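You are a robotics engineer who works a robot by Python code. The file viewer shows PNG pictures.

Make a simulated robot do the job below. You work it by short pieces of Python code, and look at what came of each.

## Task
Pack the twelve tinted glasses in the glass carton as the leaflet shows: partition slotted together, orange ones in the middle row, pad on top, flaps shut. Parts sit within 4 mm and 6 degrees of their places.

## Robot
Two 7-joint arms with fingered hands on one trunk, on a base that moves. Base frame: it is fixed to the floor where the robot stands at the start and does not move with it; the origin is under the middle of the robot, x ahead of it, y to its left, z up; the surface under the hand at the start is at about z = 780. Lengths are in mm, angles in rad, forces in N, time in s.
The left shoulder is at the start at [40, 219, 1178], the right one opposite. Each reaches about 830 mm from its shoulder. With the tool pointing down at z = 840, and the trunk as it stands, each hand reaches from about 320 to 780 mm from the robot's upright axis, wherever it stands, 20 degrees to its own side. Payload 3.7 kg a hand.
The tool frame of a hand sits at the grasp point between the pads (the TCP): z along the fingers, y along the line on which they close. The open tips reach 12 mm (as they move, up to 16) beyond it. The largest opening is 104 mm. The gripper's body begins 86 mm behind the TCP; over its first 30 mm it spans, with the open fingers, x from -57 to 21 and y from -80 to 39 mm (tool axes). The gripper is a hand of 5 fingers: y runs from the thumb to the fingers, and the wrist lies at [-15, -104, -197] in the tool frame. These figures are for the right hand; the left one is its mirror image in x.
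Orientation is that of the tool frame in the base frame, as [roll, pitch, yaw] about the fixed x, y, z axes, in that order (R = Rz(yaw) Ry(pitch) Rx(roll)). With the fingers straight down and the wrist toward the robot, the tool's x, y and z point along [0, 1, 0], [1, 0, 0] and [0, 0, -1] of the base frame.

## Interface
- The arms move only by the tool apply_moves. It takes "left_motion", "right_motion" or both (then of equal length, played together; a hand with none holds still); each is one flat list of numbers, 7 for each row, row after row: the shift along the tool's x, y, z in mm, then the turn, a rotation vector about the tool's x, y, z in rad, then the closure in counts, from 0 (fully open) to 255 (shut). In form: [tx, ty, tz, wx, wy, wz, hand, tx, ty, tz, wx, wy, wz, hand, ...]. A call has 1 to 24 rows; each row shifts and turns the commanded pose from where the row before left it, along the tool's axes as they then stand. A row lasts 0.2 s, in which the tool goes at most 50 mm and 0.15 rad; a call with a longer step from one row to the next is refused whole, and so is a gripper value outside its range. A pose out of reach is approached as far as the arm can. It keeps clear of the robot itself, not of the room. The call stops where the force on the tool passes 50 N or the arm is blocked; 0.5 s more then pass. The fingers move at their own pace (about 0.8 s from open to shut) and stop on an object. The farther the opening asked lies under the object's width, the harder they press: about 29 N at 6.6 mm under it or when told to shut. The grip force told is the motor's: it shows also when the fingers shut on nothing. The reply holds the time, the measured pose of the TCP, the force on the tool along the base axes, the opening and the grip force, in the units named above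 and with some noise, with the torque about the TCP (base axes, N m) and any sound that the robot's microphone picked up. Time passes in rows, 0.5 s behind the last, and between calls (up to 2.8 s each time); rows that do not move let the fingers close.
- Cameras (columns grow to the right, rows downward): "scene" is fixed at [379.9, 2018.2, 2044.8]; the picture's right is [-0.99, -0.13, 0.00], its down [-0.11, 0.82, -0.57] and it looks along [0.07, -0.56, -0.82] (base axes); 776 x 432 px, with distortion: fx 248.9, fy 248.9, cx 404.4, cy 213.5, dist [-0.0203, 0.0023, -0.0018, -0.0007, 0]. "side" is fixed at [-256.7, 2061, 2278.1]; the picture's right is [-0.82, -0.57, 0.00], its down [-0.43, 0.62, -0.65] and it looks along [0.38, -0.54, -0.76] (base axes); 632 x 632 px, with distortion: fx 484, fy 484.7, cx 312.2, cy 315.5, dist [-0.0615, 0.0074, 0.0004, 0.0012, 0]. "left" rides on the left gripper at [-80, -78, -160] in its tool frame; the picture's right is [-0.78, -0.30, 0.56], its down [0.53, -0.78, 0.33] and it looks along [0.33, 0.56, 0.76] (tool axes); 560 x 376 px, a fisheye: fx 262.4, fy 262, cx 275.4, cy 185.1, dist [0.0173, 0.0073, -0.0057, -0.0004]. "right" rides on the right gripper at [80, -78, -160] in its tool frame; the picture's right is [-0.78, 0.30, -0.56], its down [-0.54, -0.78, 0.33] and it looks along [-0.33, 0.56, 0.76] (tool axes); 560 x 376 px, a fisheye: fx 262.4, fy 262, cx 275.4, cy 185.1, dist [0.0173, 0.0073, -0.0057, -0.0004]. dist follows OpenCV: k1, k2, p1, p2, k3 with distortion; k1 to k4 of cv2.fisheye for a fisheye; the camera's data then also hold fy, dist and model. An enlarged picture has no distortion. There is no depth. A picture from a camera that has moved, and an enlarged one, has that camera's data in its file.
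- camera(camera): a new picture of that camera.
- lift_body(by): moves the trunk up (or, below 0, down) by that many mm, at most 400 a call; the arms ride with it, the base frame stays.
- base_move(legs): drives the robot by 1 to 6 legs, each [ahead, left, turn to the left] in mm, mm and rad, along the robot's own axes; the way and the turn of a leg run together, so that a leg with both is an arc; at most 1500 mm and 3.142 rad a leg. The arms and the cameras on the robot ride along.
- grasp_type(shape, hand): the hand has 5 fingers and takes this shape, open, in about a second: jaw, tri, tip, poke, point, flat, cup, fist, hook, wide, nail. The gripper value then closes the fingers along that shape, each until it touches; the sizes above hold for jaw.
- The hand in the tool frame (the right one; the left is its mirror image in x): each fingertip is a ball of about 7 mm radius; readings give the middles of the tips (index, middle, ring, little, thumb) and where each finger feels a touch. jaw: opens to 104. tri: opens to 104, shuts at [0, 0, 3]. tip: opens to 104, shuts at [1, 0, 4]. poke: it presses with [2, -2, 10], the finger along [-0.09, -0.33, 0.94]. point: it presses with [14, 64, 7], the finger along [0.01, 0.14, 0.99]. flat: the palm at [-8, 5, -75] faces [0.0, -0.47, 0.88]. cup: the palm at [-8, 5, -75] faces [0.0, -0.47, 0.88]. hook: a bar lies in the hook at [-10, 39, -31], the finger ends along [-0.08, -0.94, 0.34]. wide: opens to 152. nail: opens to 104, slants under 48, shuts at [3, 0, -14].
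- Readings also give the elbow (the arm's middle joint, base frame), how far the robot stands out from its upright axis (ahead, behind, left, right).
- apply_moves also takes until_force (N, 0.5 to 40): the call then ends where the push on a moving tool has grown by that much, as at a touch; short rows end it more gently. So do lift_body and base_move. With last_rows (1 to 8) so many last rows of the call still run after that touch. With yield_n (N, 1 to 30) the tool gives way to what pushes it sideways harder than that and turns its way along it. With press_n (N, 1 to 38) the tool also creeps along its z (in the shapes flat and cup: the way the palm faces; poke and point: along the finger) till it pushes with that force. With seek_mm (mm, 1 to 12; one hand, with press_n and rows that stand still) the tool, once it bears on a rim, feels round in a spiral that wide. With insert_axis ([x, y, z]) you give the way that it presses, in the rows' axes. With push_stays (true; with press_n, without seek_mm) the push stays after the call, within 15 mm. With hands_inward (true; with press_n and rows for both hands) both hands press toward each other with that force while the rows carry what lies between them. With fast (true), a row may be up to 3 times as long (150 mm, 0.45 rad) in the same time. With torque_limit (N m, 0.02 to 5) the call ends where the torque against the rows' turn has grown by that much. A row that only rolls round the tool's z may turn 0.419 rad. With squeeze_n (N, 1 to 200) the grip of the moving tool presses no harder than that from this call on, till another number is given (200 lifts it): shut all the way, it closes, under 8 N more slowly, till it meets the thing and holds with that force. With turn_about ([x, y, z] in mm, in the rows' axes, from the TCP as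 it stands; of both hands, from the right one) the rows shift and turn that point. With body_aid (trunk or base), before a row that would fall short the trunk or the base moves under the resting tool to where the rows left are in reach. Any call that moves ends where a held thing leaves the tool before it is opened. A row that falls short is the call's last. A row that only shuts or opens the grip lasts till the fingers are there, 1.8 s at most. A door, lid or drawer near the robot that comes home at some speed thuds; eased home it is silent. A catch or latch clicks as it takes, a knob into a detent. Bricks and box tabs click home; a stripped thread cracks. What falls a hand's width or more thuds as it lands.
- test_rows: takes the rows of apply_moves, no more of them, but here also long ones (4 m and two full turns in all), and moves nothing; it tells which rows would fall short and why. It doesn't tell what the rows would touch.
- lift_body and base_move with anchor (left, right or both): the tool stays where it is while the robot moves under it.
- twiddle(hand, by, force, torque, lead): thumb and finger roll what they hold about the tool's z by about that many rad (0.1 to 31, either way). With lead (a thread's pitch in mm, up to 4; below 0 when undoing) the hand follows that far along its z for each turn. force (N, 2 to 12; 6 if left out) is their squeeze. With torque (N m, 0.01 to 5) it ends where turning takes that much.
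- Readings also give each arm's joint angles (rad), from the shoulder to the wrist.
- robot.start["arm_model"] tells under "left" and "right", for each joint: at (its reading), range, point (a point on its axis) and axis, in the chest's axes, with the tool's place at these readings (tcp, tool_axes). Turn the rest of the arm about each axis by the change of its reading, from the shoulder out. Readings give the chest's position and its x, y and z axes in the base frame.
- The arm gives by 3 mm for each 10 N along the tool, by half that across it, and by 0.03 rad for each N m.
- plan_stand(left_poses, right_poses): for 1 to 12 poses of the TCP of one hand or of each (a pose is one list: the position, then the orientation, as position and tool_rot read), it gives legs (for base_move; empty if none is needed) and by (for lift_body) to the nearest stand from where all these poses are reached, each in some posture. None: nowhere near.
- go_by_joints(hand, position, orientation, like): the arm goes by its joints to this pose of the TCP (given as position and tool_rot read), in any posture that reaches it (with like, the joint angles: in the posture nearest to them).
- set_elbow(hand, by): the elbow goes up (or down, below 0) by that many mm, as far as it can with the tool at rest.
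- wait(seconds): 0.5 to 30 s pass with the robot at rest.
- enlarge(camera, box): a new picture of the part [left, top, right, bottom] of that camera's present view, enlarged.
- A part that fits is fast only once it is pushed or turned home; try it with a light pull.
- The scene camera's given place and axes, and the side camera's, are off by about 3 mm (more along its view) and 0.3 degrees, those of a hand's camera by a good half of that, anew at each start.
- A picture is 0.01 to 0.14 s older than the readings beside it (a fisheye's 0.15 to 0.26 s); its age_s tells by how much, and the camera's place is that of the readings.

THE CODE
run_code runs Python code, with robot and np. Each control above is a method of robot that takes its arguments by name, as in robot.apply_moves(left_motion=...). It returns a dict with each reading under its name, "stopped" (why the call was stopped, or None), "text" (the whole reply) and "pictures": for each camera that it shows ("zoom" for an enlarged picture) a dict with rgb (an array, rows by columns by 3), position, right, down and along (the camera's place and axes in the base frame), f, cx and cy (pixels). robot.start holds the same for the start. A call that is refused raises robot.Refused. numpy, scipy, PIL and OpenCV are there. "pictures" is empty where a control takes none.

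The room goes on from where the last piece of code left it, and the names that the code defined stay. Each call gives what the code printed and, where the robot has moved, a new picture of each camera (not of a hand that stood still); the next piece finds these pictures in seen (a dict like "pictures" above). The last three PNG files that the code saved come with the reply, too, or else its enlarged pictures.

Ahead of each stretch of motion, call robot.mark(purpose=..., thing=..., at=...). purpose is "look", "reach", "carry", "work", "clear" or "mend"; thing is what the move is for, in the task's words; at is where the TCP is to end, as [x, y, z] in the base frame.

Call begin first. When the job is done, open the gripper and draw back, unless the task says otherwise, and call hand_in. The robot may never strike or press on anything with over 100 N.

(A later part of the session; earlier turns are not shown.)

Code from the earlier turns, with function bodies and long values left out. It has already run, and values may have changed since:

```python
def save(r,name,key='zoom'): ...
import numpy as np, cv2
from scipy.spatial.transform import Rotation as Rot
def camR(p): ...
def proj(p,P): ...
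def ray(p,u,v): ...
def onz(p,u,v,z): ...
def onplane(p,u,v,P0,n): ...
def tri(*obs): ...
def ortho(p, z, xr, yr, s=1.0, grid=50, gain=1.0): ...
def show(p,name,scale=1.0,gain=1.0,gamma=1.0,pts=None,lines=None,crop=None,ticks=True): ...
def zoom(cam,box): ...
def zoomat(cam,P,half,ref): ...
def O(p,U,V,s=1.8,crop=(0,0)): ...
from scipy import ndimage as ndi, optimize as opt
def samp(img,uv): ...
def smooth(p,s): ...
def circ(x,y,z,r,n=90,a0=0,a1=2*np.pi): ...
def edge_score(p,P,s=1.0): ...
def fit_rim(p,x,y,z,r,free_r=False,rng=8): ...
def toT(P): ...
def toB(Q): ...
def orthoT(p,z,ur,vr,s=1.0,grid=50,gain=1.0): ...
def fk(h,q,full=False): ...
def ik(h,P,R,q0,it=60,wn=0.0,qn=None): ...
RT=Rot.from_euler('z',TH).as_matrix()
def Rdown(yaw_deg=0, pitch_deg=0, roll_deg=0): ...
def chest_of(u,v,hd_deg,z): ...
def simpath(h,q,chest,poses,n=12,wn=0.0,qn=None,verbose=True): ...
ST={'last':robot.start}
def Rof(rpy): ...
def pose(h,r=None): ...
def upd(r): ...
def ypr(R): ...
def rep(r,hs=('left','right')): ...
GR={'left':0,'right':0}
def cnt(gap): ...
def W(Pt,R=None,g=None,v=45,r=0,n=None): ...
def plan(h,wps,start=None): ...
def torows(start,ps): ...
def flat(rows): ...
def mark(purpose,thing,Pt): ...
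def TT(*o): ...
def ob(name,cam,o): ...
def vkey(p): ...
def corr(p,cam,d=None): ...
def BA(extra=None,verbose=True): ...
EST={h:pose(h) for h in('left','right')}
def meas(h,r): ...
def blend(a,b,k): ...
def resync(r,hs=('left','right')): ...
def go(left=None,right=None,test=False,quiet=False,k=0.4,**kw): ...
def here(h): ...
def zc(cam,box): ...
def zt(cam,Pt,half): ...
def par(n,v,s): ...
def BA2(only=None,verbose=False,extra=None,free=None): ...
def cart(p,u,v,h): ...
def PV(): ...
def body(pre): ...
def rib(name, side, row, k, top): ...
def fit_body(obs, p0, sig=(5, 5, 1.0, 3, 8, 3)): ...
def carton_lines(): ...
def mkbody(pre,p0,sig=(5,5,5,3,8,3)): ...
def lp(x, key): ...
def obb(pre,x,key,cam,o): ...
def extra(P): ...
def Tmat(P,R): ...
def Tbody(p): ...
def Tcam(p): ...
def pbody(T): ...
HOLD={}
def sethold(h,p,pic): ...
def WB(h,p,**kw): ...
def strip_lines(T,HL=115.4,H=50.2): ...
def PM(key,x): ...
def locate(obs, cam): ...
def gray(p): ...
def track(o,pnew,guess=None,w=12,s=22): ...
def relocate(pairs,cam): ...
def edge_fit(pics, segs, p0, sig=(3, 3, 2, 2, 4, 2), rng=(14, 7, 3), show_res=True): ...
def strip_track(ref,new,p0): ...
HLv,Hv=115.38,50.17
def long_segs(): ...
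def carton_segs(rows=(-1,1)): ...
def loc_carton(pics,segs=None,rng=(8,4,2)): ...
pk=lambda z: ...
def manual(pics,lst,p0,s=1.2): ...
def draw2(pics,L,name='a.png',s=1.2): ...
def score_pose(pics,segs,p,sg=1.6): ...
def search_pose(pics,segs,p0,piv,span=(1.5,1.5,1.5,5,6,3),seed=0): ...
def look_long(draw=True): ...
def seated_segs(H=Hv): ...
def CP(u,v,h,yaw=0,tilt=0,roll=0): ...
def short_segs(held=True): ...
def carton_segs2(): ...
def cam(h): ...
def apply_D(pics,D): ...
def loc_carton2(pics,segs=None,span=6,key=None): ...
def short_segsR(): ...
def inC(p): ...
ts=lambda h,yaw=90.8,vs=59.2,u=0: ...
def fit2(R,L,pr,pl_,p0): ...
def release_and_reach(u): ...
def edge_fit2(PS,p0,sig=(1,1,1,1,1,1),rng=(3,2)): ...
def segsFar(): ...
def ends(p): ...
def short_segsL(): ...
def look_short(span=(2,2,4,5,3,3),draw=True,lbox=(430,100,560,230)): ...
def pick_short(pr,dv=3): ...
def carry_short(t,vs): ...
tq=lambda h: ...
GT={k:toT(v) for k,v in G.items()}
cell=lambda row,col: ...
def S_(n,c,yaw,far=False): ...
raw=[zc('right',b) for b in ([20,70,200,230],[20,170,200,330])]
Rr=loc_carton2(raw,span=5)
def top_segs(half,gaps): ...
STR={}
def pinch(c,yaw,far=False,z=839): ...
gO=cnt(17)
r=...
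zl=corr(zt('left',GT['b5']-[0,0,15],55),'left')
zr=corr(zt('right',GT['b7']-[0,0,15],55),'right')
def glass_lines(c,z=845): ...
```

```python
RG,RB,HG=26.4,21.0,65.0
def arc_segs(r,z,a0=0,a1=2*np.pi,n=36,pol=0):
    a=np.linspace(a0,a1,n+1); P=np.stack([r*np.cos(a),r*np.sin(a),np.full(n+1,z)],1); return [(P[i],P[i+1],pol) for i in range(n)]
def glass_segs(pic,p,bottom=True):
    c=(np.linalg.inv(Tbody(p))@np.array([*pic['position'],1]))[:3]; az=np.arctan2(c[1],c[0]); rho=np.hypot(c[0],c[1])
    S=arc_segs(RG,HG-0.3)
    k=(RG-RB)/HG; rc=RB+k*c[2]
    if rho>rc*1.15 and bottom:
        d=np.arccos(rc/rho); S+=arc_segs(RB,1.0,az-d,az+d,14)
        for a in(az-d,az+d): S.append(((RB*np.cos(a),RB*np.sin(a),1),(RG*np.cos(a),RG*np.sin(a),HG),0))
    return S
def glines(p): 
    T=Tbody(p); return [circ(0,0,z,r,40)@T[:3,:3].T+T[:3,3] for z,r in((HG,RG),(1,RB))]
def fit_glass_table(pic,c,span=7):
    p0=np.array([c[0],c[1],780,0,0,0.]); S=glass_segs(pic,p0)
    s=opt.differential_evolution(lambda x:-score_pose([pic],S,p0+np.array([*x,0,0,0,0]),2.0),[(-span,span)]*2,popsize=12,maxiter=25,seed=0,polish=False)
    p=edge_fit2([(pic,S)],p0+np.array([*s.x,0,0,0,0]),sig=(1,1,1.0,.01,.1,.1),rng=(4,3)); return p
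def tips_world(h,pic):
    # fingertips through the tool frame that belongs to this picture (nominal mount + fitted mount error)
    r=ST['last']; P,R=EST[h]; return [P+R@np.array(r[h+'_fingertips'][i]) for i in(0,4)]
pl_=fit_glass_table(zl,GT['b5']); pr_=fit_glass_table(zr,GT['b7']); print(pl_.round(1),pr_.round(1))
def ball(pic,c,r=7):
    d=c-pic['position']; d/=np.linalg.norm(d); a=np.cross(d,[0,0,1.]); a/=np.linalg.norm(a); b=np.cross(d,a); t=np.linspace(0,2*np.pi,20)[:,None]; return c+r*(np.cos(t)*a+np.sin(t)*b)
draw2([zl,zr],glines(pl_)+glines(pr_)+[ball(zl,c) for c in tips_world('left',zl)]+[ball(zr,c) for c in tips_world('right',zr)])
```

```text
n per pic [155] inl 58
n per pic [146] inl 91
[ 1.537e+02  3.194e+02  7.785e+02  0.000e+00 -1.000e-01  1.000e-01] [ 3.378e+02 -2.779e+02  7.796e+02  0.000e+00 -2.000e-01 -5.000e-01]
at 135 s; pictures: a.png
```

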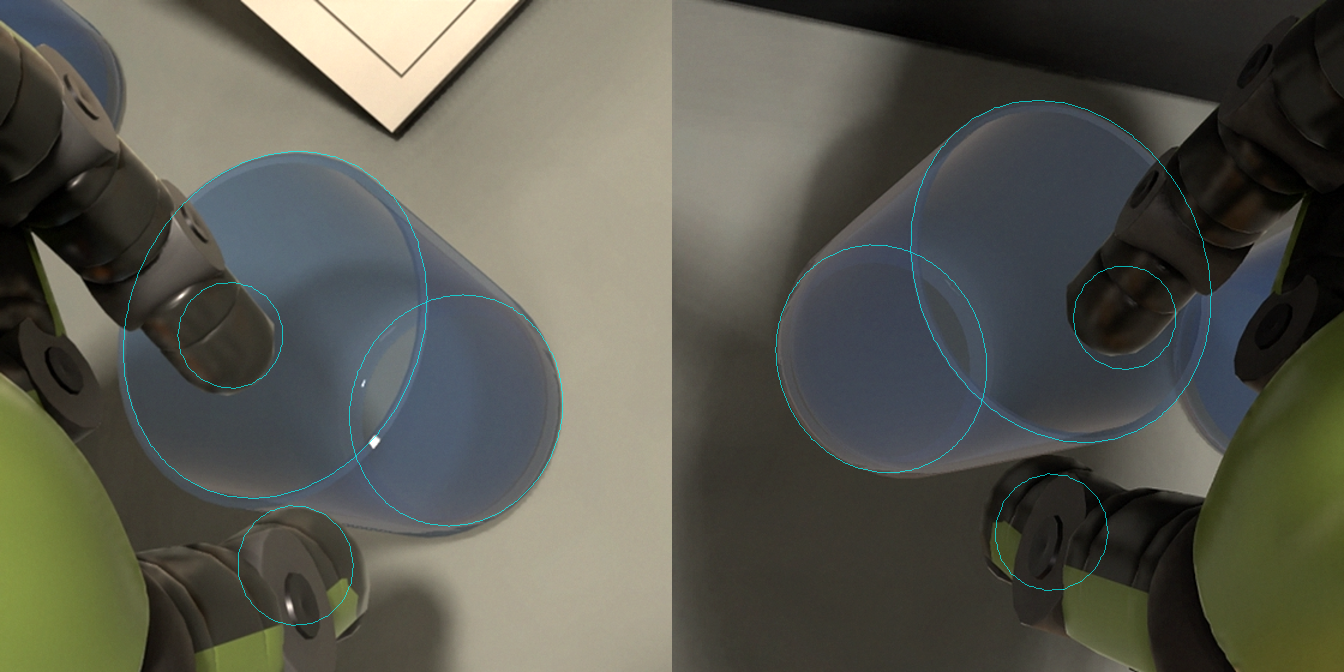

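```python
RG,RB=26.6,21.5
_gs=glass_segs
def glass_segs(pic,p,bottom=True): return _gs(pic,p,bottom)+arc_segs(RG-1.8,HG-0.3)
pl_=fit_glass_table(zl,GT['b5']); pr_=fit_glass_table(zr,GT['b7']); print(pl_.round(1),pr_.round(1))
c=[152.5,318.6]; tp=pinch(c,-15,z=838.5); RP=Rdown(-15,7)
r=go(left=[W(tp+[0,0,16],RP,n=2),W(tp,v=4)],until_force=2.5)
if not r['stopped']:
    r=go(left=[W(tp,g=255,n=2),W(tp,n=2)],squeeze_n=10); print(r['left_fingertips'])
    zl=zc('left',[225,160,355,290]); show(zl,'a.png',1.2,gain=1.8,lines=glines([c[0],c[1],780,0,0,0]),ticks=False)
```

```text
n per pic [217] inl 137
n per pic [220] inl 134
[ 1.509e+02  3.192e+02  7.827e+02  0.000e+00 -1.000e-01  1.000e-01] [ 3.376e+02 -2.769e+02  7.798e+02  0.000e+00 -0.000e+00  2.000e-01]
stopped: None | t 136.4 | base [245.4, -17.7, 0.109] chest [247.2, -19.4, 1179.7]
  left: T [126.9 326.7 838.7] ypr [-15.22   7.02   0.29] F [-0.1, 0.4, -0.4] gap 17.2 grip 0.1 elbow [-206.  578. 1042.] q [ 1.07  0.47 -1.4   1.63  0.63 -0.91  0.74]
   est left [127.8 325.7 838.6] [-15.09   7.01   0.12]
stopped: None | t 138.3 | base [245.4, -17.7, 0.109] chest [247.3, -19.4, 1179.7]
   left_mean force [-0.42, 0.14, 0.15]
   left_touch [[-1.9, 1.6, 1.5], None, None, None, [-0.6, -2.6, 1.4]]
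   right_mean force [0.2, -0.05, 0.32]
  left: T [128.3 324.7 838.4] ypr [-15.26   7.02   0.17] F [-0.4, 0.5, 0.2] gap 10.9 grip 9.7 elbow [-205.  578. 1043.] q [ 1.07  0.46 -1.4   1.63  0.63 -0.91  0.74]
   est left [128.3 324.9 838.5] [-15.16   7.02   0.14]
[[-2.3, 5.6, 1.3], [8.1, -3.3, -58.5], [24.5, -6.0, -64.1], [35.8, -7.5, -69.8], [0.3, -6.9, 0.9]]
at 138 s; pictures: scene, left, side, a.png
```

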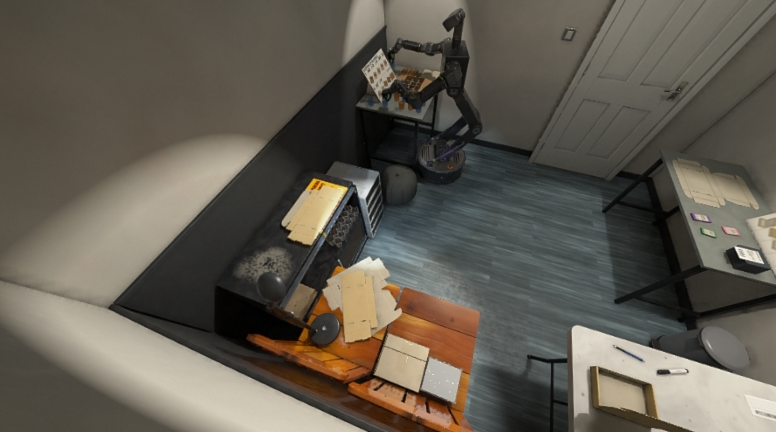

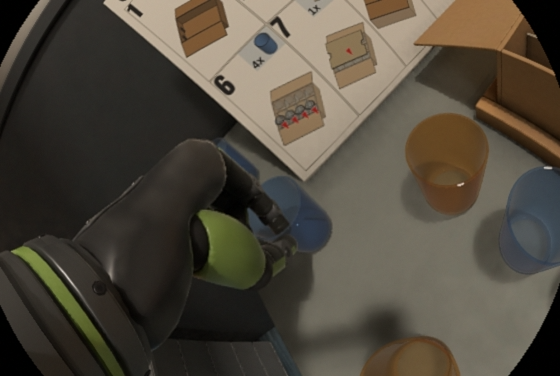

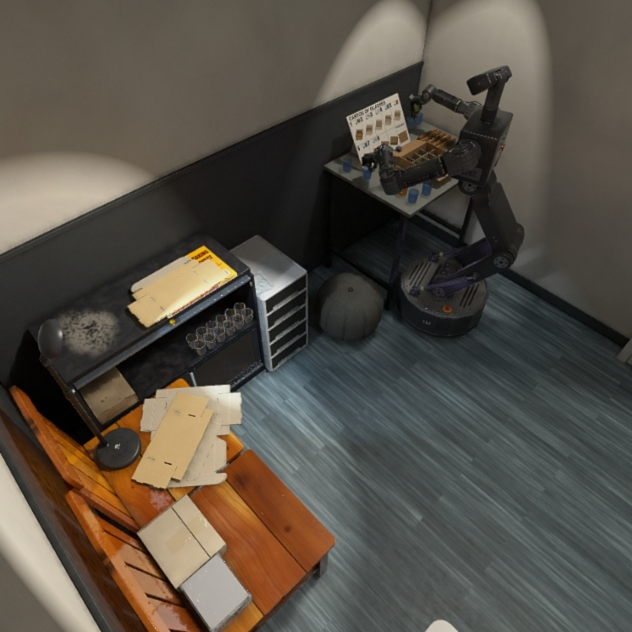

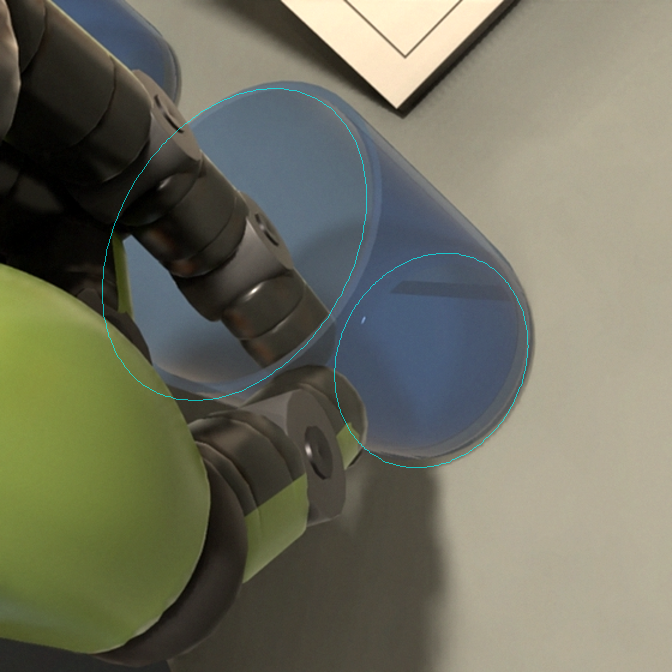

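```python
GBOX={'left':[225,160,355,290],'right':[196,160,326,290]}
def look_glass(h,p0=None,span=(3,3,4,8,8),draw=True,pic=None):
    z=pic or zc(h,GBOX[h]); 
    T0=Tcam(z)@HOLD[h+'c'] if p0 is None else Tbody(p0)
    Th=Tmat(*EST[h]); piv=(np.linalg.inv(T0)@Th@np.array([0,0,2,1]))[:3]; Pv=Tmat(piv,np.eye(3)); S=glass_segs(z,pbody(T0))
    Q=np.array([(np.array(a)+np.array(b))/2 for a,b,_ in S])
    def mk(x): return pbody(T0@Pv@Tmat(x[:3],Rot.from_euler('YX',x[3:5],degrees=True).as_matrix())@np.linalg.inv(Pv))
    s=opt.differential_evolution(lambda x:-score_glass(z,S,mk(x)),[(-a,a) for a in span],popsize=16,maxiter=50,tol=1e-3,seed=0,polish=False)
    p=mk(s.x); p=edge_fit2([(z,glass_segs(z,p))],p,sig=(1,1,1,.01,1,1),rng=(3,2))
    sethold(h,p,z); Tt=HOLD[h]; ax=Tbody(p)[:3,2]
    print('glass',p.round(1),'tilt',round(np.degrees(np.arccos(ax[2])),1),'| in tool: base',Tt[:3,3].round(1),'rim centre',(Tt@np.array([0,0,HG,1]))[:3].round(1),'axis',Tt[:3,2].round(3),'score',round(-s.fun))
    if draw: show(z,'a.png',1.0,gain=1.8,lines=glines(p),ticks=False)
    return p,z
def score_glass(pic,S,p,sg=1.5):
    if '_S' not in pic or pic['_S'][0] is not S:
        Q=[];Dn=[]
        for a,b,_ in S:
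            a=np.array(a,float); b=np.array(b,float); n=max(1,int(np.linalg.norm(b-a)/2.5)); Q.append(a+(b-a)*((np.arange(n)+.5)/n)[:,None]); Dn.append(np.tile((b-a)/np.linalg.norm(b-a),(n,1)))
        pic['_S']=(S,np.concatenate(Q),np.concatenate(Dn)); pic['_lab']=cv2.GaussianBlur(np.log(pic['rgb'].astype(np.float32)+8),(0,0),sg)
    _,Q,Dn=pic['_S']; T=Tbody(p); X=Q@T[:3,:3].T+T[:3,3]; uv=proj(pic,X); t=proj(pic,X+0.1*Dn@T[:3,:3].T)-uv; t/=np.linalg.norm(t,axis=1)[:,None]; nr=np.stack([t[:,1],-t[:,0]],1)*sg
    d=np.linalg.norm(samp(pic['_lab'],uv+nr)-samp(pic['_lab'],uv-nr),axis=1); return np.tanh(d/0.12).sum()
sethold('left',[c[0]+1,c[1]-1,780,0,0,0],zl)
p,z=look_glass('left',pic=zl,span=(3,3,2,2,2),draw=False)
mark('carry','blue glass',pinch(cell(0,3),-45,z=843))
r=go(left=[W(tp+[0,0,16],v=6),W(tp+[0,0,16],n=2)]); print(r['left_fingertips'])
p,z=look_glass('left')
```

```text
n per pic [191] inl 133
glass [ 1.523e+02  3.152e+02  7.799e+02 -0.000e+00 -3.000e-01 -7.000e-01] tilt 0.8 | in tool: base [-3.2 18.3 61.3] rim centre [-2.4 25.7 -3.3] axis [ 0.012  0.114 -0.993] score 108
stopped: None | t 139.4 | base [245.4, -17.7, 0.109] chest [247.3, -19.4, 1179.7]
   left_mean force [-0.49, -0.11, -0.42]
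   left_touch [[-1.7, 2.3, 1.1], None, None, None, [-1.1, -1.7, 1.6]]
   right_mean force [-0.05, -0.18, 0.13]
  left: T [127.5 326.2 855.1] ypr [-15.22   7.02   0.29] F [-0.1, -0.8, -0.5] gap 11.0 grip 10.2 elbow [-203.  579. 1048.] q [ 1.09  0.47 -1.38  1.66  0.66 -0.94  0.74]
   est left [128.  325.5 854.7] [-15.18   7.02   0.2 ]
[[-2.3, 5.6, 1.3], [8.2, -2.0, -58.0], [25.2, -4.1, -65.2], [36.9, -4.9, -70.9], [0.3, -6.9, 0.9]]
n per pic [187] inl 125
glass [144.2 317.8 793.7  -0.    5.7   1.7] tilt 5.9 | in tool: base [-3.4 10.1 62.8] rim centre [-3.4 24.6 -0.6] axis [ 0.001  0.224 -0.975] score 106
at 139 s; pictures: scene, left, side, a.png
```

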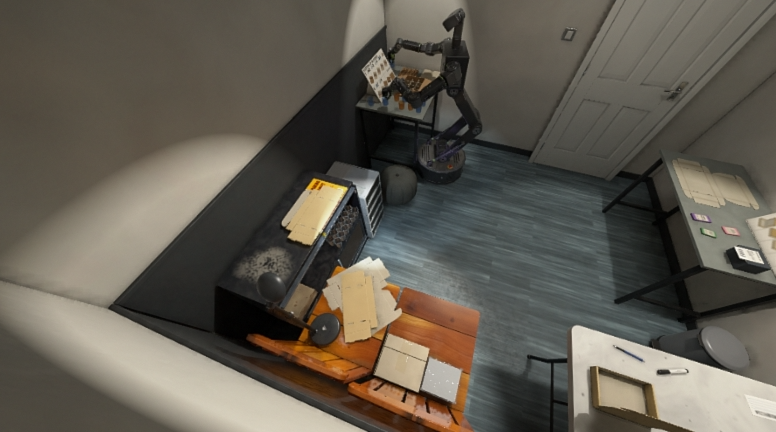

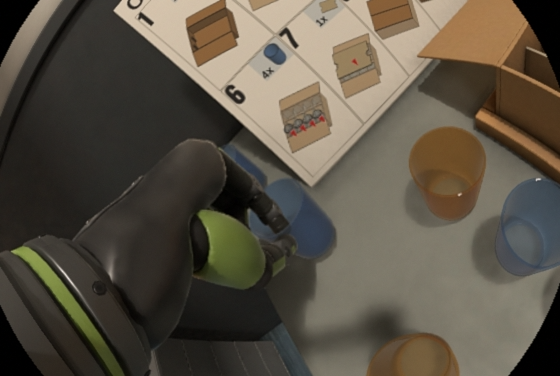

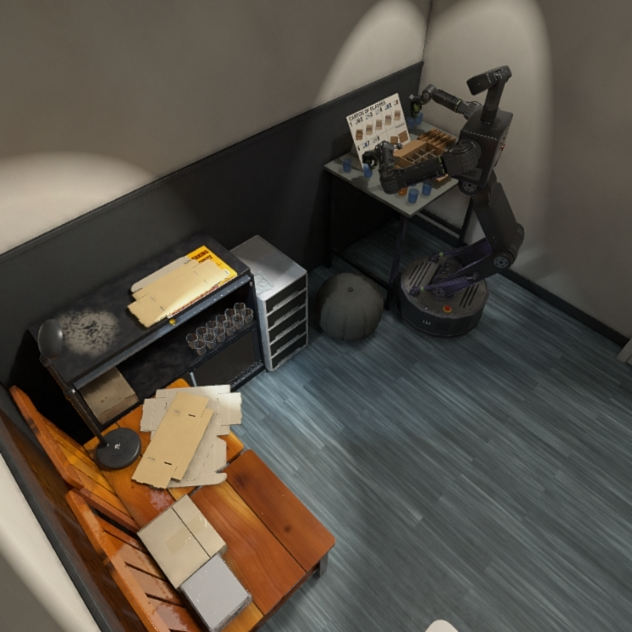

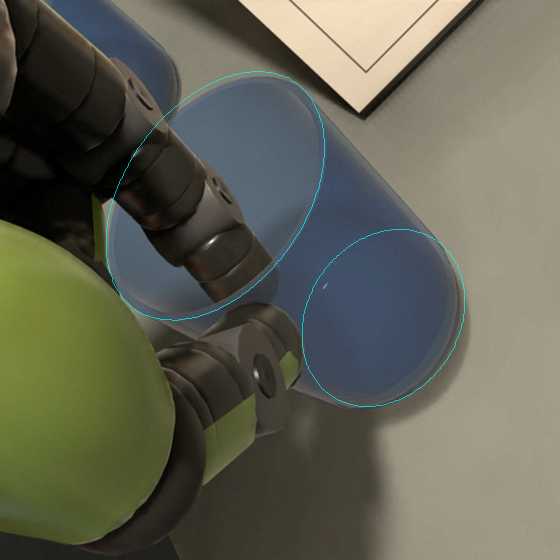

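```python
def carton_segs3():
    S=carton_segs2()
    for v in(58.8,0.1,-58.6):
        for u0,u1 in[(-82,-36),(-23,23),(36,82)]: S+=[((u0,v-1.5,Hv),(u1,v-1.5,Hv),1),((u0,v+1.5,Hv),(u1,v+1.5,Hv),-1)]
    return S
def Gtarget(h,cellp,hgt,yaw):
    # hand pose that holds the glass upright with its base hgt over the floor of the cell, tool y along yaw
    Tt=HOLD[h]; ax=Tt[:3,2]; R=Rdown(yaw); cur=R@ax; w=np.cross(cur,[0,0,1.]); R=Rot.from_rotvec(w/max(np.linalg.norm(w),1e-9)*np.arccos(np.clip(cur[2],-1,1))).as_matrix()@R
    P=toB(np.array([cellp[0],cellp[1],cellp[2]+hgt]))-R@Tt[:3,3]; return toT(P),R
def WG(h,cellp,hgt,yaw,**kw):
    P,R=Gtarget(h,cellp,hgt,yaw); return W(P,R,**kw)
def look_cell(h,draw=True,span=(2,2,3,5,5)):
    raw=zc(h,GBOX[h]); boxes=[[300,120,470,290],[260,220,420,376]] if h=='left' else [[81,120,251,290],[131,220,291,376]]
    R=loc_carton2([raw]+[zc(h,b) for b in boxes],carton_segs3(),span=5,key=h)
    p,z=look_glass(h,span=span,draw=False,pic=R[0])
    if draw: draw2([R[0],R[1]],glines(p)+carton_lines()[:1]+[toB(np.array([cart(PV(),*a),cart(PV(),*b)])) for a,b,_ in carton_segs3()[4:]],s=1.0)
    T=np.linalg.inv(Tbody(CP(0,0,0)))@Tbody(p); print('in carton: base',T[:3,3].round(1),'rim',(T@np.array([0,0,HG,1]))[:3].round(1)); return p
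def carry_glass(h,cellp,yaw,via=None,zt_=950):
    t=here(h); P,R=Gtarget(h,cellp,58,yaw); mark('carry',THING[0],Gtarget(h,cellp,0,yaw)[0])
    w=[W([t[0],t[1],zt_],v=22,r=30)]+([via] if via else [])+[W([P[0],P[1],zt_],R,v=38,r=25),W(P,R,v=14),W(P,R,n=2)]
    return go(**{h:w})
THING=['blue glass']
r=carry_glass('left',cell(0,3),-45); p=look_cell('left')
```

```text
stopped: None | t 143.8 | base [245.4, -17.7, 0.109] chest [245.0, -22.7, 1177.8]
   left_mean force [0.18, -0.18, -0.04]
   left_touch [[-2.3, 2.3, 0.8], None, None, None, [-0.9, -2.2, 1.8]]
   right_mean force [-0.18, 0.45, -0.13]
  left: T [ 48.7 -67.7 901.8] ypr [-44.66  12.98   0.12] F [0.1, 0.3, -0.5] gap 11.0 grip 10.0 elbow [-116.  335. 1082.] q [ 1.23 -0.38 -1.62  1.32  0.63 -0.9   0.85]
   est left [ 48.3 -68.2 901.3] [-44.87  12.96   0.07]
carton seen off by [ 0.65 -0.11  1.06  0.05 -0.03 -0.09] score 392
n per pic [223] inl 143
glass [ 64.8 -86.8 838.8 -29.6   2.4   1.5] tilt 2.8 | in tool: base [-1.7 10.2 66.5] rim centre [-2.5 27.7  3.9] axis [-0.012  0.269 -0.963] score 115
in carton: base [ 61.  -87.3  54.8] rim [ 62.5 -90.  119.7]
at 144 s; pictures: scene, left, side, a.png
```

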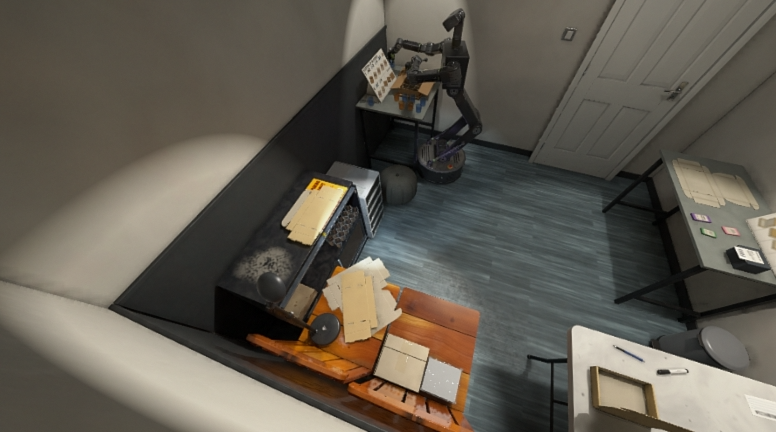

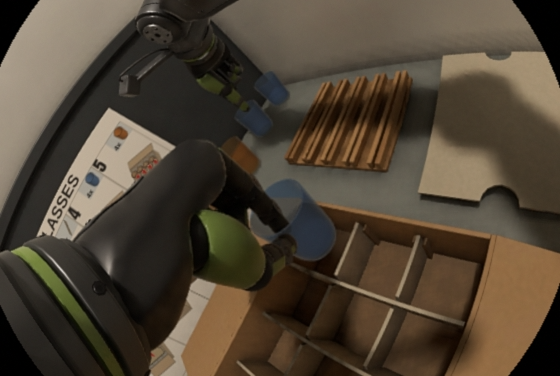

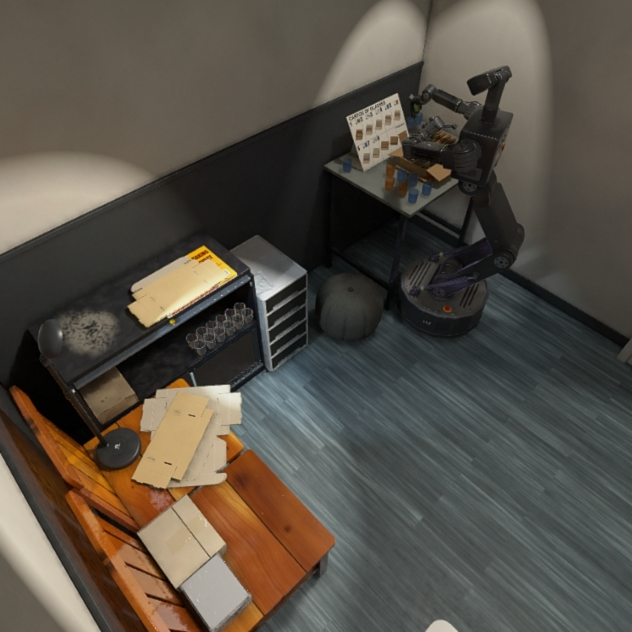

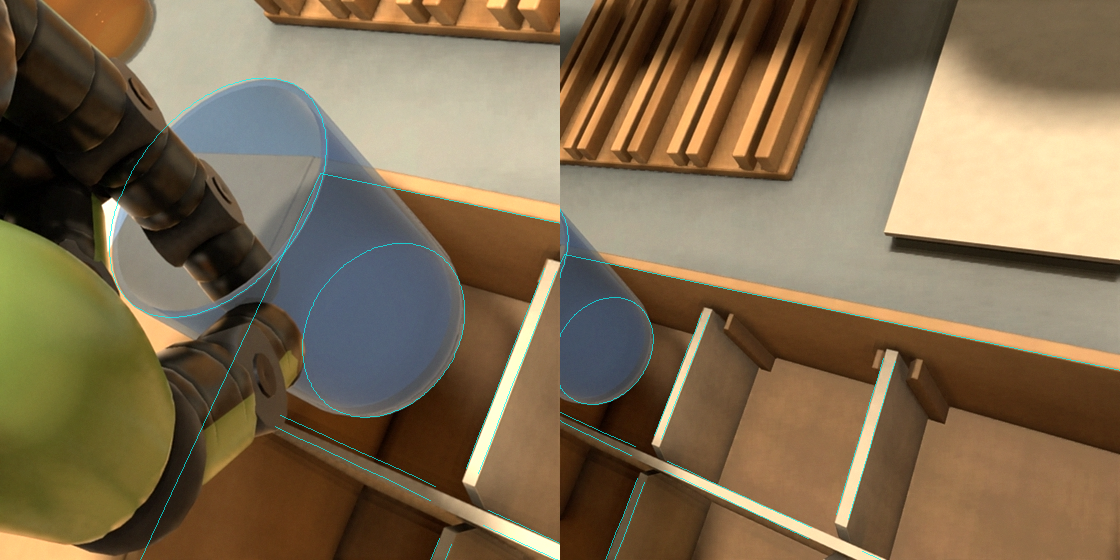

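```python
def carton_segs3():
    S=carton_segs2()
    for v,k in((58.8,.019),(0.1,.005),(-58.6,.0175)):
        for u0,u1 in[(-82,-36),(-23,23),(36,82)]: S+=[((u0,v+k*u0-1.5,Hv),(u1,v+k*u1-1.5,Hv),1),((u0,v+k*u0+1.5,Hv),(u1,v+k*u1+1.5,Hv),-1)]
    return S
ANCH={}
def anchor(h,p,pic):
    # glass pose p (upright, on the table) seen in pic at the pinch: keep it in camera axes, with glass x,y along the tool's
    Th=Tmat(*EST[h]); y=Th[:3,1].copy(); y[2]=0; y/=np.linalg.norm(y); T=Tbody(p); R=np.stack([np.cross(y,[0,0,1.]),y,[0,0,1.]],1); T=Tmat(T[:3,3],R)
    q=(np.linalg.inv(T)@Th@np.array([0,0,1.5,1]))[:3]; q[:2]*=25.0/np.linalg.norm(q[:2])
    ANCH[h]=(np.linalg.inv(Tcam(pic))@T,q,np.linalg.inv(Th)@T); HOLD[h]=np.linalg.inv(Th)@T; HOLD[h+'c']=ANCH[h][0]
def look_glass(h,span=(3,1.2,5,6,16),draw=True,pic=None):
    z=pic or zc(h,GBOX[h]); Tc,piv,_=ANCH[h]; T0=Tcam(z)@Tc; Pv=Tmat(piv,np.eye(3)); S=glass_segs(z,pbody(Tcam(z)@HOLD[h+'c']))
    def mk(x): return pbody(T0@Pv@Tmat(x[:3],Rot.from_euler('YX',x[3:5],degrees=True).as_matrix())@np.linalg.inv(Pv))
    f=lambda x,sg=1.5:-score_glass(z,S,mk(x))+1.0*((x[0]/1.2)**2+(x[1]/0.5)**2+(x[2]/2)**2)
    s=opt.differential_evolution(f,[(-a,a) for a in span],popsize=18,maxiter=60,tol=1e-4,seed=0,polish=False)
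    s=opt.minimize(f,s.x,method='Nelder-Mead',options=dict(xatol=.02,fatol=.02)); p=mk(s.x)
    sethold(h,p,z); ax=Tbody(p)[:3,2]
    print('glass',p[:3].round(1),'tilt',round(np.degrees(np.arccos(ax[2])),1),'| since pick',s.x.round(1),'score',round(-s.fun))
    if draw: show(z,'a.png',1.0,gain=1.8,lines=glines(p),ticks=False)
    return p,z
def look_cell(h,draw=True):
    raw=zc(h,GBOX[h]); boxes=[[300,120,470,290],[260,220,420,376]] if h=='left' else [[81,120,251,290],[131,220,291,376]]
    R=loc_carton2([raw]+[zc(h,b) for b in boxes],carton_segs3(),span=5,key=h)
    p,z=look_glass(h,draw=False,pic=R[0])
    if draw: show(R[0],'a.png',1.0,gain=1.8,lines=glines(p)+carton_lines()[:1]+[toB(np.array([cart(PV(),*a),cart(PV(),*b)])) for a,b,_ in carton_segs3()[4:]],ticks=False)
    T=np.linalg.inv(Tbody(CP(0,0,0)))@Tbody(p); print('in carton: base',T[:3,3].round(1),'rim',(T@np.array([0,0,HG,1]))[:3].round(1)); return p
_e=EST['left']; EST['left']=(toB([128.3,324.9,838.5]),Rdown(-15.16,7.02,0.14)); anchor('left',[152.3,315.2,780,0,0,0],zl); EST['left']=_e
p=look_cell('left')
```

```text
carton seen off by [ 0.63 -0.37  0.88 -0.12  0.13 -0.42] score 400
glass [ 64.  -87.1 839.3] tilt 2.7 | since pick [-0.  -0.1 -0.4  0.8 -8.3] score 113
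in carton: base [ 60.2 -87.5  55.3] rim [ 61.6 -90.3 120.2]
at 144 s; pictures: a.png
```

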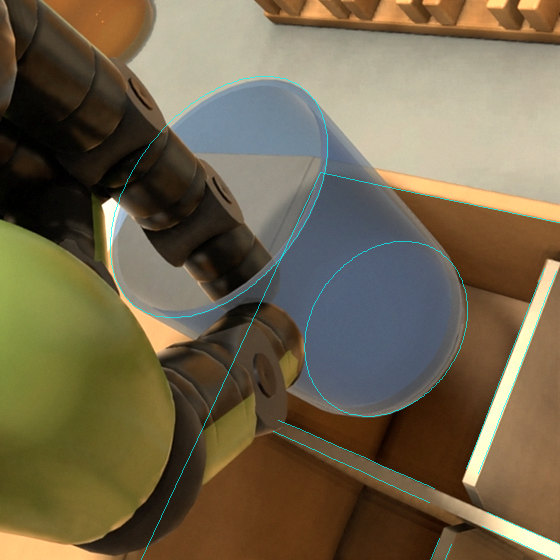

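```python
def cell(row,col):
    u=(1-row)*58.7; vs=[116.7,58.8+.019*u,0.1+.005*u,-58.6+.0175*u,-116.7]; lo=vs[col+1]+(1.5 if col<3 else 0); hi=vs[col]-(1.5 if col>0 else 0)
    return cart(PV(),u,(lo+hi)/2,0)
def set_glass(h,c,yaw):
    return go(**{h:[WG(h,c,42,yaw,n=3),WG(h,c,8,yaw,v=5),WG(h,c,-2,yaw,v=2.2),WG(h,c,-2,yaw,n=2)]},until_force=2.5)
r=set_glass('left',cell(0,3),-45); p=look_cell('left')
```

```text
stopped: None | t 147.4 | base [245.4, -17.7, 0.109] chest [244.9, -22.7, 1177.9]
   left_mean force [-0.05, -0.3, -0.22]
   left_touch [[-2.0, 2.1, 1.7], None, None, None, [-0.7, -3.6, 2.9]]
   right_mean force [-0.22, 0.21, 0.1]
  left: T [ 46.5 -66.8 843.8] ypr [-44.92  15.5   -1.07] F [0.5, 0.3, 0.0] gap 10.6 grip 9.7 elbow [-144.  334. 1018.] q [ 0.99 -0.34 -1.6   1.27  0.43 -0.8   0.77]
   est left [ 45.9 -66.3 843.2] [-44.9   15.53  -0.92]
carton seen off by [-2.06  1.37  0.96 -0.4   0.53 -0.72] score 296
glass [ 78.7 -97.2 793.2] tilt 18.9 | since pick [ 0.4  0.1 -0.1  5.4  9.8] score 98
in carton: base [ 74.9 -97.7   9.2] rim [ 56.7 -87.3  70.7]
at 147 s; pictures: scene, left, side, a.png
```

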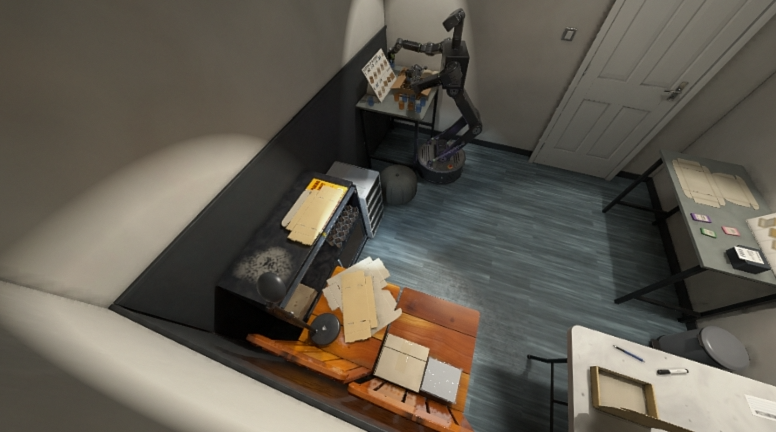

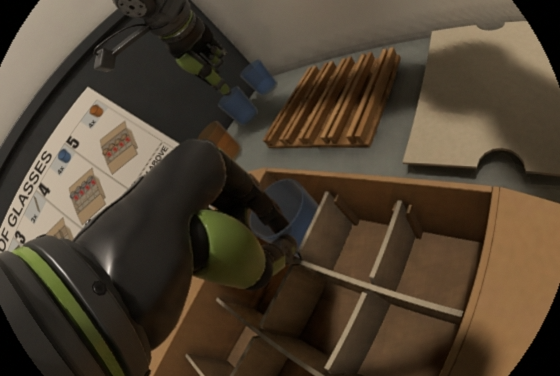

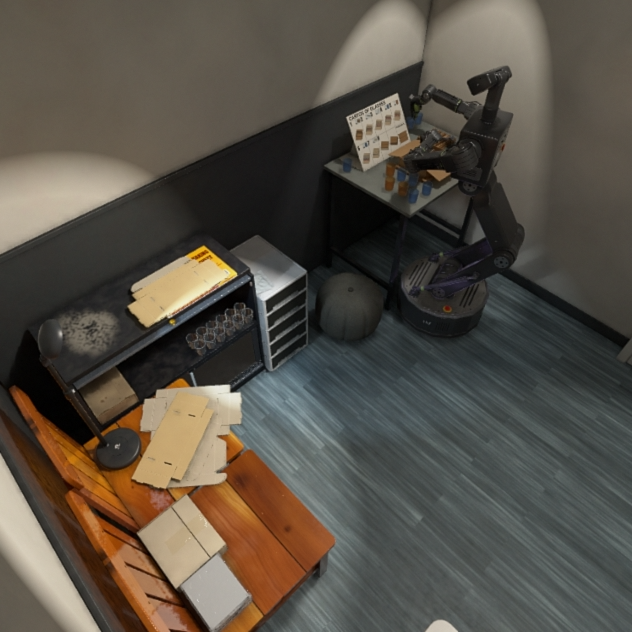

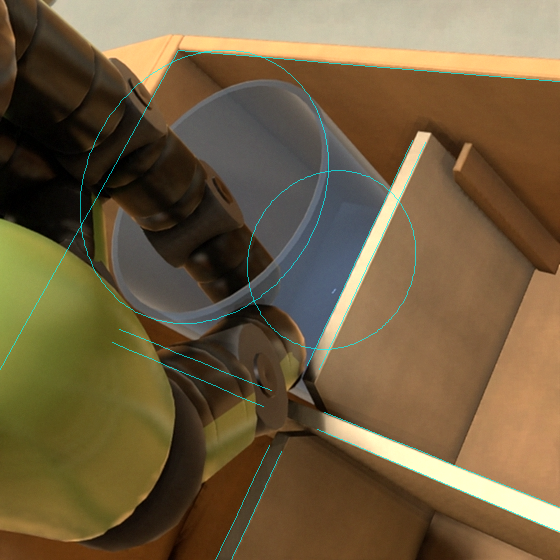

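```python
t=here('left')
r=go(left=[W(t-[0,0,3.5],v=1.2),W(t-[0,0,3.5],n=2)],until_force=2); print(r['left_fingertips'])
show(zc('left',GBOX['left']),'a.png',1.0,gain=1.8,ticks=False)
```

```text
stopped: stopped in row 4 (left hand): the force on the tool changed by as much as was asked; the commanded pose now lies on the row's line, as far along as the tool got | t 148.7 | base [245.4, -17.7, 0.109] chest [244.9, -22.6, 1177.9]
   left_touch [[-2.5, 2.4, 0.6], None, None, None, [-0.9, -2.5, 3.0]]
  left: T [ 46.  -68.1 843.4] ypr [-44.92  15.56  -1.07] F [0.2, -0.1, 1.4] gap 10.8 grip 7.0 elbow [-147.  334. 1018.] q [ 0.99 -0.34 -1.6   1.27  0.43 -0.8   0.77]
   est left [ 46.  -68.1 843.4] [-44.92  15.56  -1.07]
[[-1.7, 7.1, 1.9], [8.2, -2.0, -58.0], [25.2, -4.1, -65.2], [36.9, -4.9, -70.9], [-1.6, -8.0, 1.6]]
at 149 s; pictures: scene, side, a.png
```

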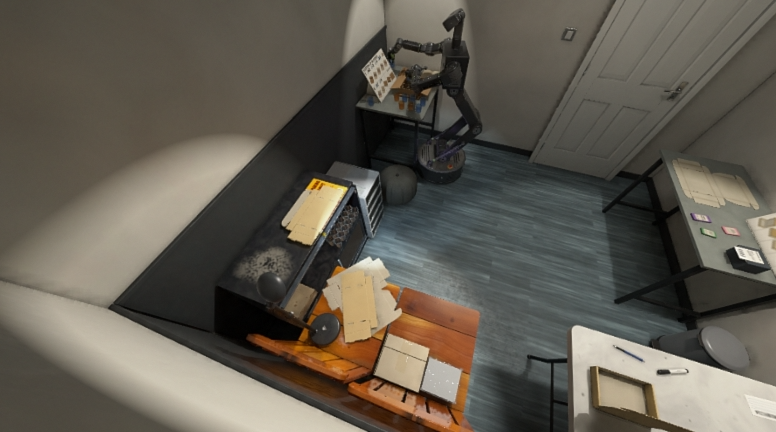

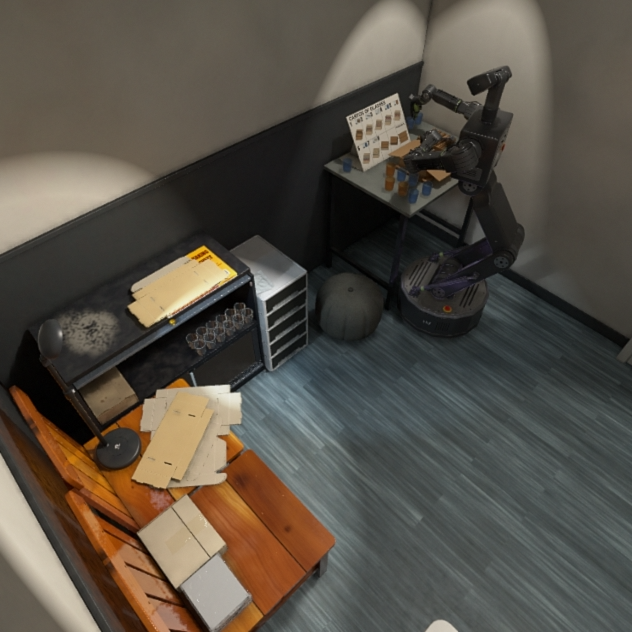

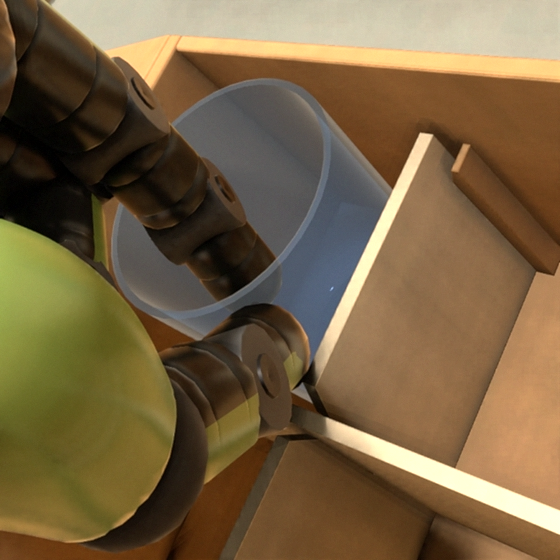

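```python
def release(h):
    t=here(h); mark('clear',THING[0],t+[0,0,45])
    return [W(t+[0,0,2],g=gO,n=1),W(t+[0,0,4],n=2),W(t+[0,0,30],v=13,r=1),W(t+[0,0,62],v=25,r=25)]
PITCH=9
def hover(h,k,yaw,far=False,pitch=None):
    R=Rdown(yaw,(PITCH if not far else -3) if pitch is None else pitch)
    return [W(pinch(GT[k],yaw,far,905),R,gO,r=20),W(pinch(GT[k],yaw,far,866),v=16),W(pinch(GT[k],yaw,far,866),n=2)]
BIAS={'left':np.array([0.3,-0.8]),'right':np.array([-0.3,-1.5])}  # tool x,y: seen -> true
def see_glass(h,k,draw=True):
    z=corr(zt(h,GT[k]-[0,0,15],55),h); p=fit_glass_table(z,GT[k]); R=RT.T@EST[h][1]
    c=p[:2]+(R[:2,0]*BIAS[h][0]+R[:2,1]*BIAS[h][1]); print(k,'seen',p[:3].round(1),'was',GT[k][:2].round(1),'use',c.round(1))
    if draw: show(z,'b.png',0.8,gain=1.8,lines=glines(p),ticks=False)
    ok=np.linalg.norm(c-GT[k][:2])<6.5; GT[k][:2]=c if ok else GT[k][:2]; return ok
def pick_glass(h,k,yaw,far=False,pitch=None):
    tp=pinch(GT[k],yaw,far,838.5); R=Rdown(yaw,(PITCH if not far else -3) if pitch is None else pitch); mark('reach',THING[0],tp)
    r=go(**{h:[W(tp+[0,0,16],R,n=2),W(tp,v=5)]},until_force=2.5,quiet=True)
    if r['stopped']: rep(r,(h,)); return False
    r=go(**{h:[W(tp,g=255,n=2),W(tp,n=1)]},squeeze_n=10,quiet=True); print('touch',r.get(h+'_touch'),'gap',r[h+'_finger_gap'],'grip',r[h+'_finger_force'])
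    z=zc(h,GBOX[h]); p0=np.array([*GT[k][:2],780,0,0,0.]); S=glass_segs(z,p0)
    s=opt.differential_evolution(lambda x:-score_glass(z,S,p0+np.array([*x,0,0,0,0])),[(-5,5)]*2,popsize=15,maxiter=30,seed=0,polish=False)
    p=p0+np.array([*s.x,0,0,0,0]); print('at pinch',s.x.round(1),round(-s.fun)); anchor(h,p,z)
    # expected sag in the fingers
    Tc,piv,Th=ANCH[h]; Pv=Tmat(piv,np.eye(3)); Sg=Pv@Tmat([0,0,0],Rot.from_euler('X',SAG*(1 if far else -1),degrees=True).as_matrix())@np.linalg.inv(Pv)
    HOLD[h]=Th@Sg; HOLD[h+'c']=Tc@Sg
    tc=r.get(h+'_touch'); return bool(tc) and tc[0] is not None and tc[4] is not None
SAG=6.5
w=release('left'); go(left=w[:3],quiet=True); mark('reach','blue glass',pinch(GT['b6'],0))
r=go(left=[w[3],W([140,335,910],Rdown(-8,PITCH),r=50)]+hover('left','b6',0))
see_glass('left','b6')
GT['b7'][:2]=[336.2,-276.6]
print(pick_glass('right','b7',-25))
show(zc('right',GBOX['right']),'a.png',0.8,gain=2,lines=glines(pbody(Tmat(*EST['right'])@ANCH['right'][2])),ticks=False)
```

```text
stopped: None | t 154.2 | base [245.4, -17.7, 0.109] chest [246.4, -19.9, 1178.1]
   left_mean force [-0.29, -0.21, 0.02]
   right_mean force [0.01, 0.16, 0.01]
  left: T [248.8 346.1 865.6] ypr [-0.1   8.91 -0.06] F [0.7, 0.0, -0.2] gap 20.5 grip 0.1 elbow [-145.  504. 1070.] q [ 1.21  0.18 -1.38  1.09  0.66 -0.87  0.79]
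   est left [248.3 346.3 865.8] [-0.04  8.97 -0.02]
n per pic [216] inl 128
b6 seen [272.5 346.1 779.5] was [273.  346.5] use [271.7 346.4]
touch [[2.3, 0.9, 1.8], None, None, None, [1.4, -2.5, 1.9]] gap 9.3 grip 10.6
at pinch [0.6 4.7] 93
True
at 158 s; pictures: scene, right, left, side, b.png, a.png
```

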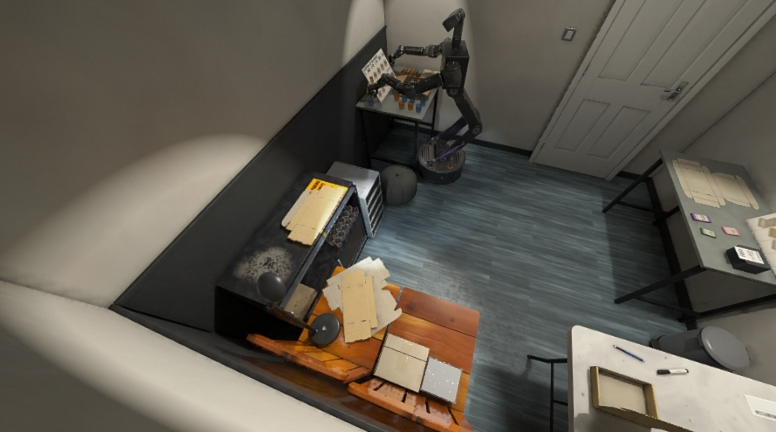

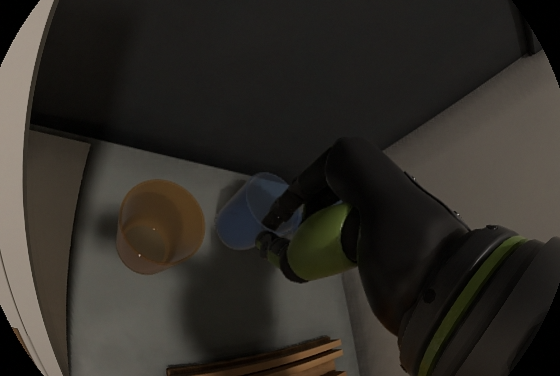

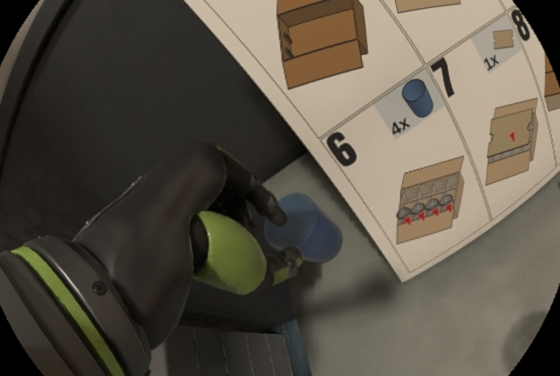

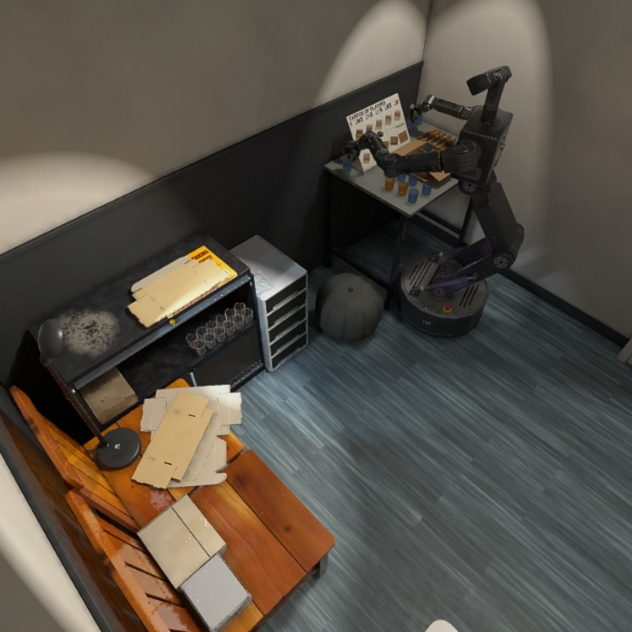

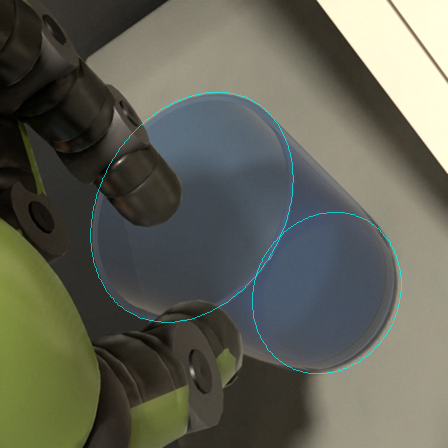

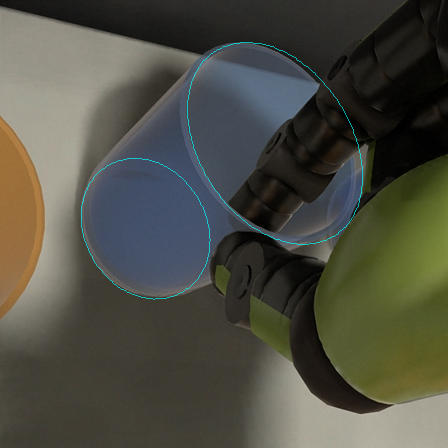

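```python
def look_glass(h,span=(5,1.2,5,7,14),draw=True,pic=None):
    z=pic or zc(h,GBOX[h]); Tc,piv,_=ANCH[h]; T0=Tcam(z)@Tc; Pv=Tmat(piv,np.eye(3)); S=glass_segs(z,pbody(Tcam(z)@HOLD[h+'c']))
    def mk(x): return pbody(T0@Pv@Tmat(x[:3],Rot.from_euler('YX',x[3:5],degrees=True).as_matrix())@np.linalg.inv(Pv))
    f=lambda x,sg=1.5:-score_glass(z,S,mk(x))+1.0*((x[0]/2.5)**2+(x[1]/0.5)**2+(x[2]/2)**2)
    sg=-1 if piv[1]<0 else 1; bnd=[(-a,a) for a in span[:4]]+[(-span[4],1) if sg<0 else (-1,span[4])]
    s=min((opt.differential_evolution(f,bnd,popsize=16,maxiter=50,tol=1e-4,seed=sd,polish=False) for sd in(0,1)),key=lambda s:s.fun)
    s=opt.minimize(f,s.x,method='Nelder-Mead',options=dict(xatol=.02,fatol=.02)); p=mk(s.x)
    sethold(h,p,z); ax=Tbody(p)[:3,2]
    print('glass',p[:3].round(1),'tilt',round(np.degrees(np.arccos(ax[2])),1),'| since pick',s.x.round(1),'score',round(-s.fun))
    if draw: show(z,'a.png',1.0,gain=1.8,lines=glines(p),ticks=False)
    return p,z
r=carry_glass('right',cell(0,2),45,via=W([200,-215,950],Rdown(5,13),v=38,r=50)); p=look_cell('right')
```

```text
stopped: None | t 162.3 | base [245.4, -17.7, 0.109] chest [246.0, -20.9, 1177.9]
   left_mean force [0.08, -0.19, -0.11]
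   right_mean force [0.1, 0.19, -0.78]
   right_touch [[2.0, 2.4, 1.1], None, None, None, [1.6, -0.8, 3.0]]
  right: T [ 48.  -48.5 900.6] ypr [45.03 15.39 -0.18] F [-0.7, -0.1, -0.3] gap 8.3 grip 10.3 elbow [-217. -346. 1233.] q [ 0.6   1.82 -1.23  2.3   0.37 -0.12  1.  ]
   est right [ 48.3 -48.2 900.8] [45.03 15.41 -0.18]
carton seen off by [-0.27  2.08 -2.25  0.25  0.84  0.44] score 632
glass [ 59.3 -31.4 841. ] tilt 4.0 | since pick [-3.5  0.2 -0.8 -2.9 -8.6] score 113
in carton: base [ 55.8 -31.8  57. ] rim [ 54.4 -27.5 121.8]
at 162 s; pictures: scene, right, side, a.png
```

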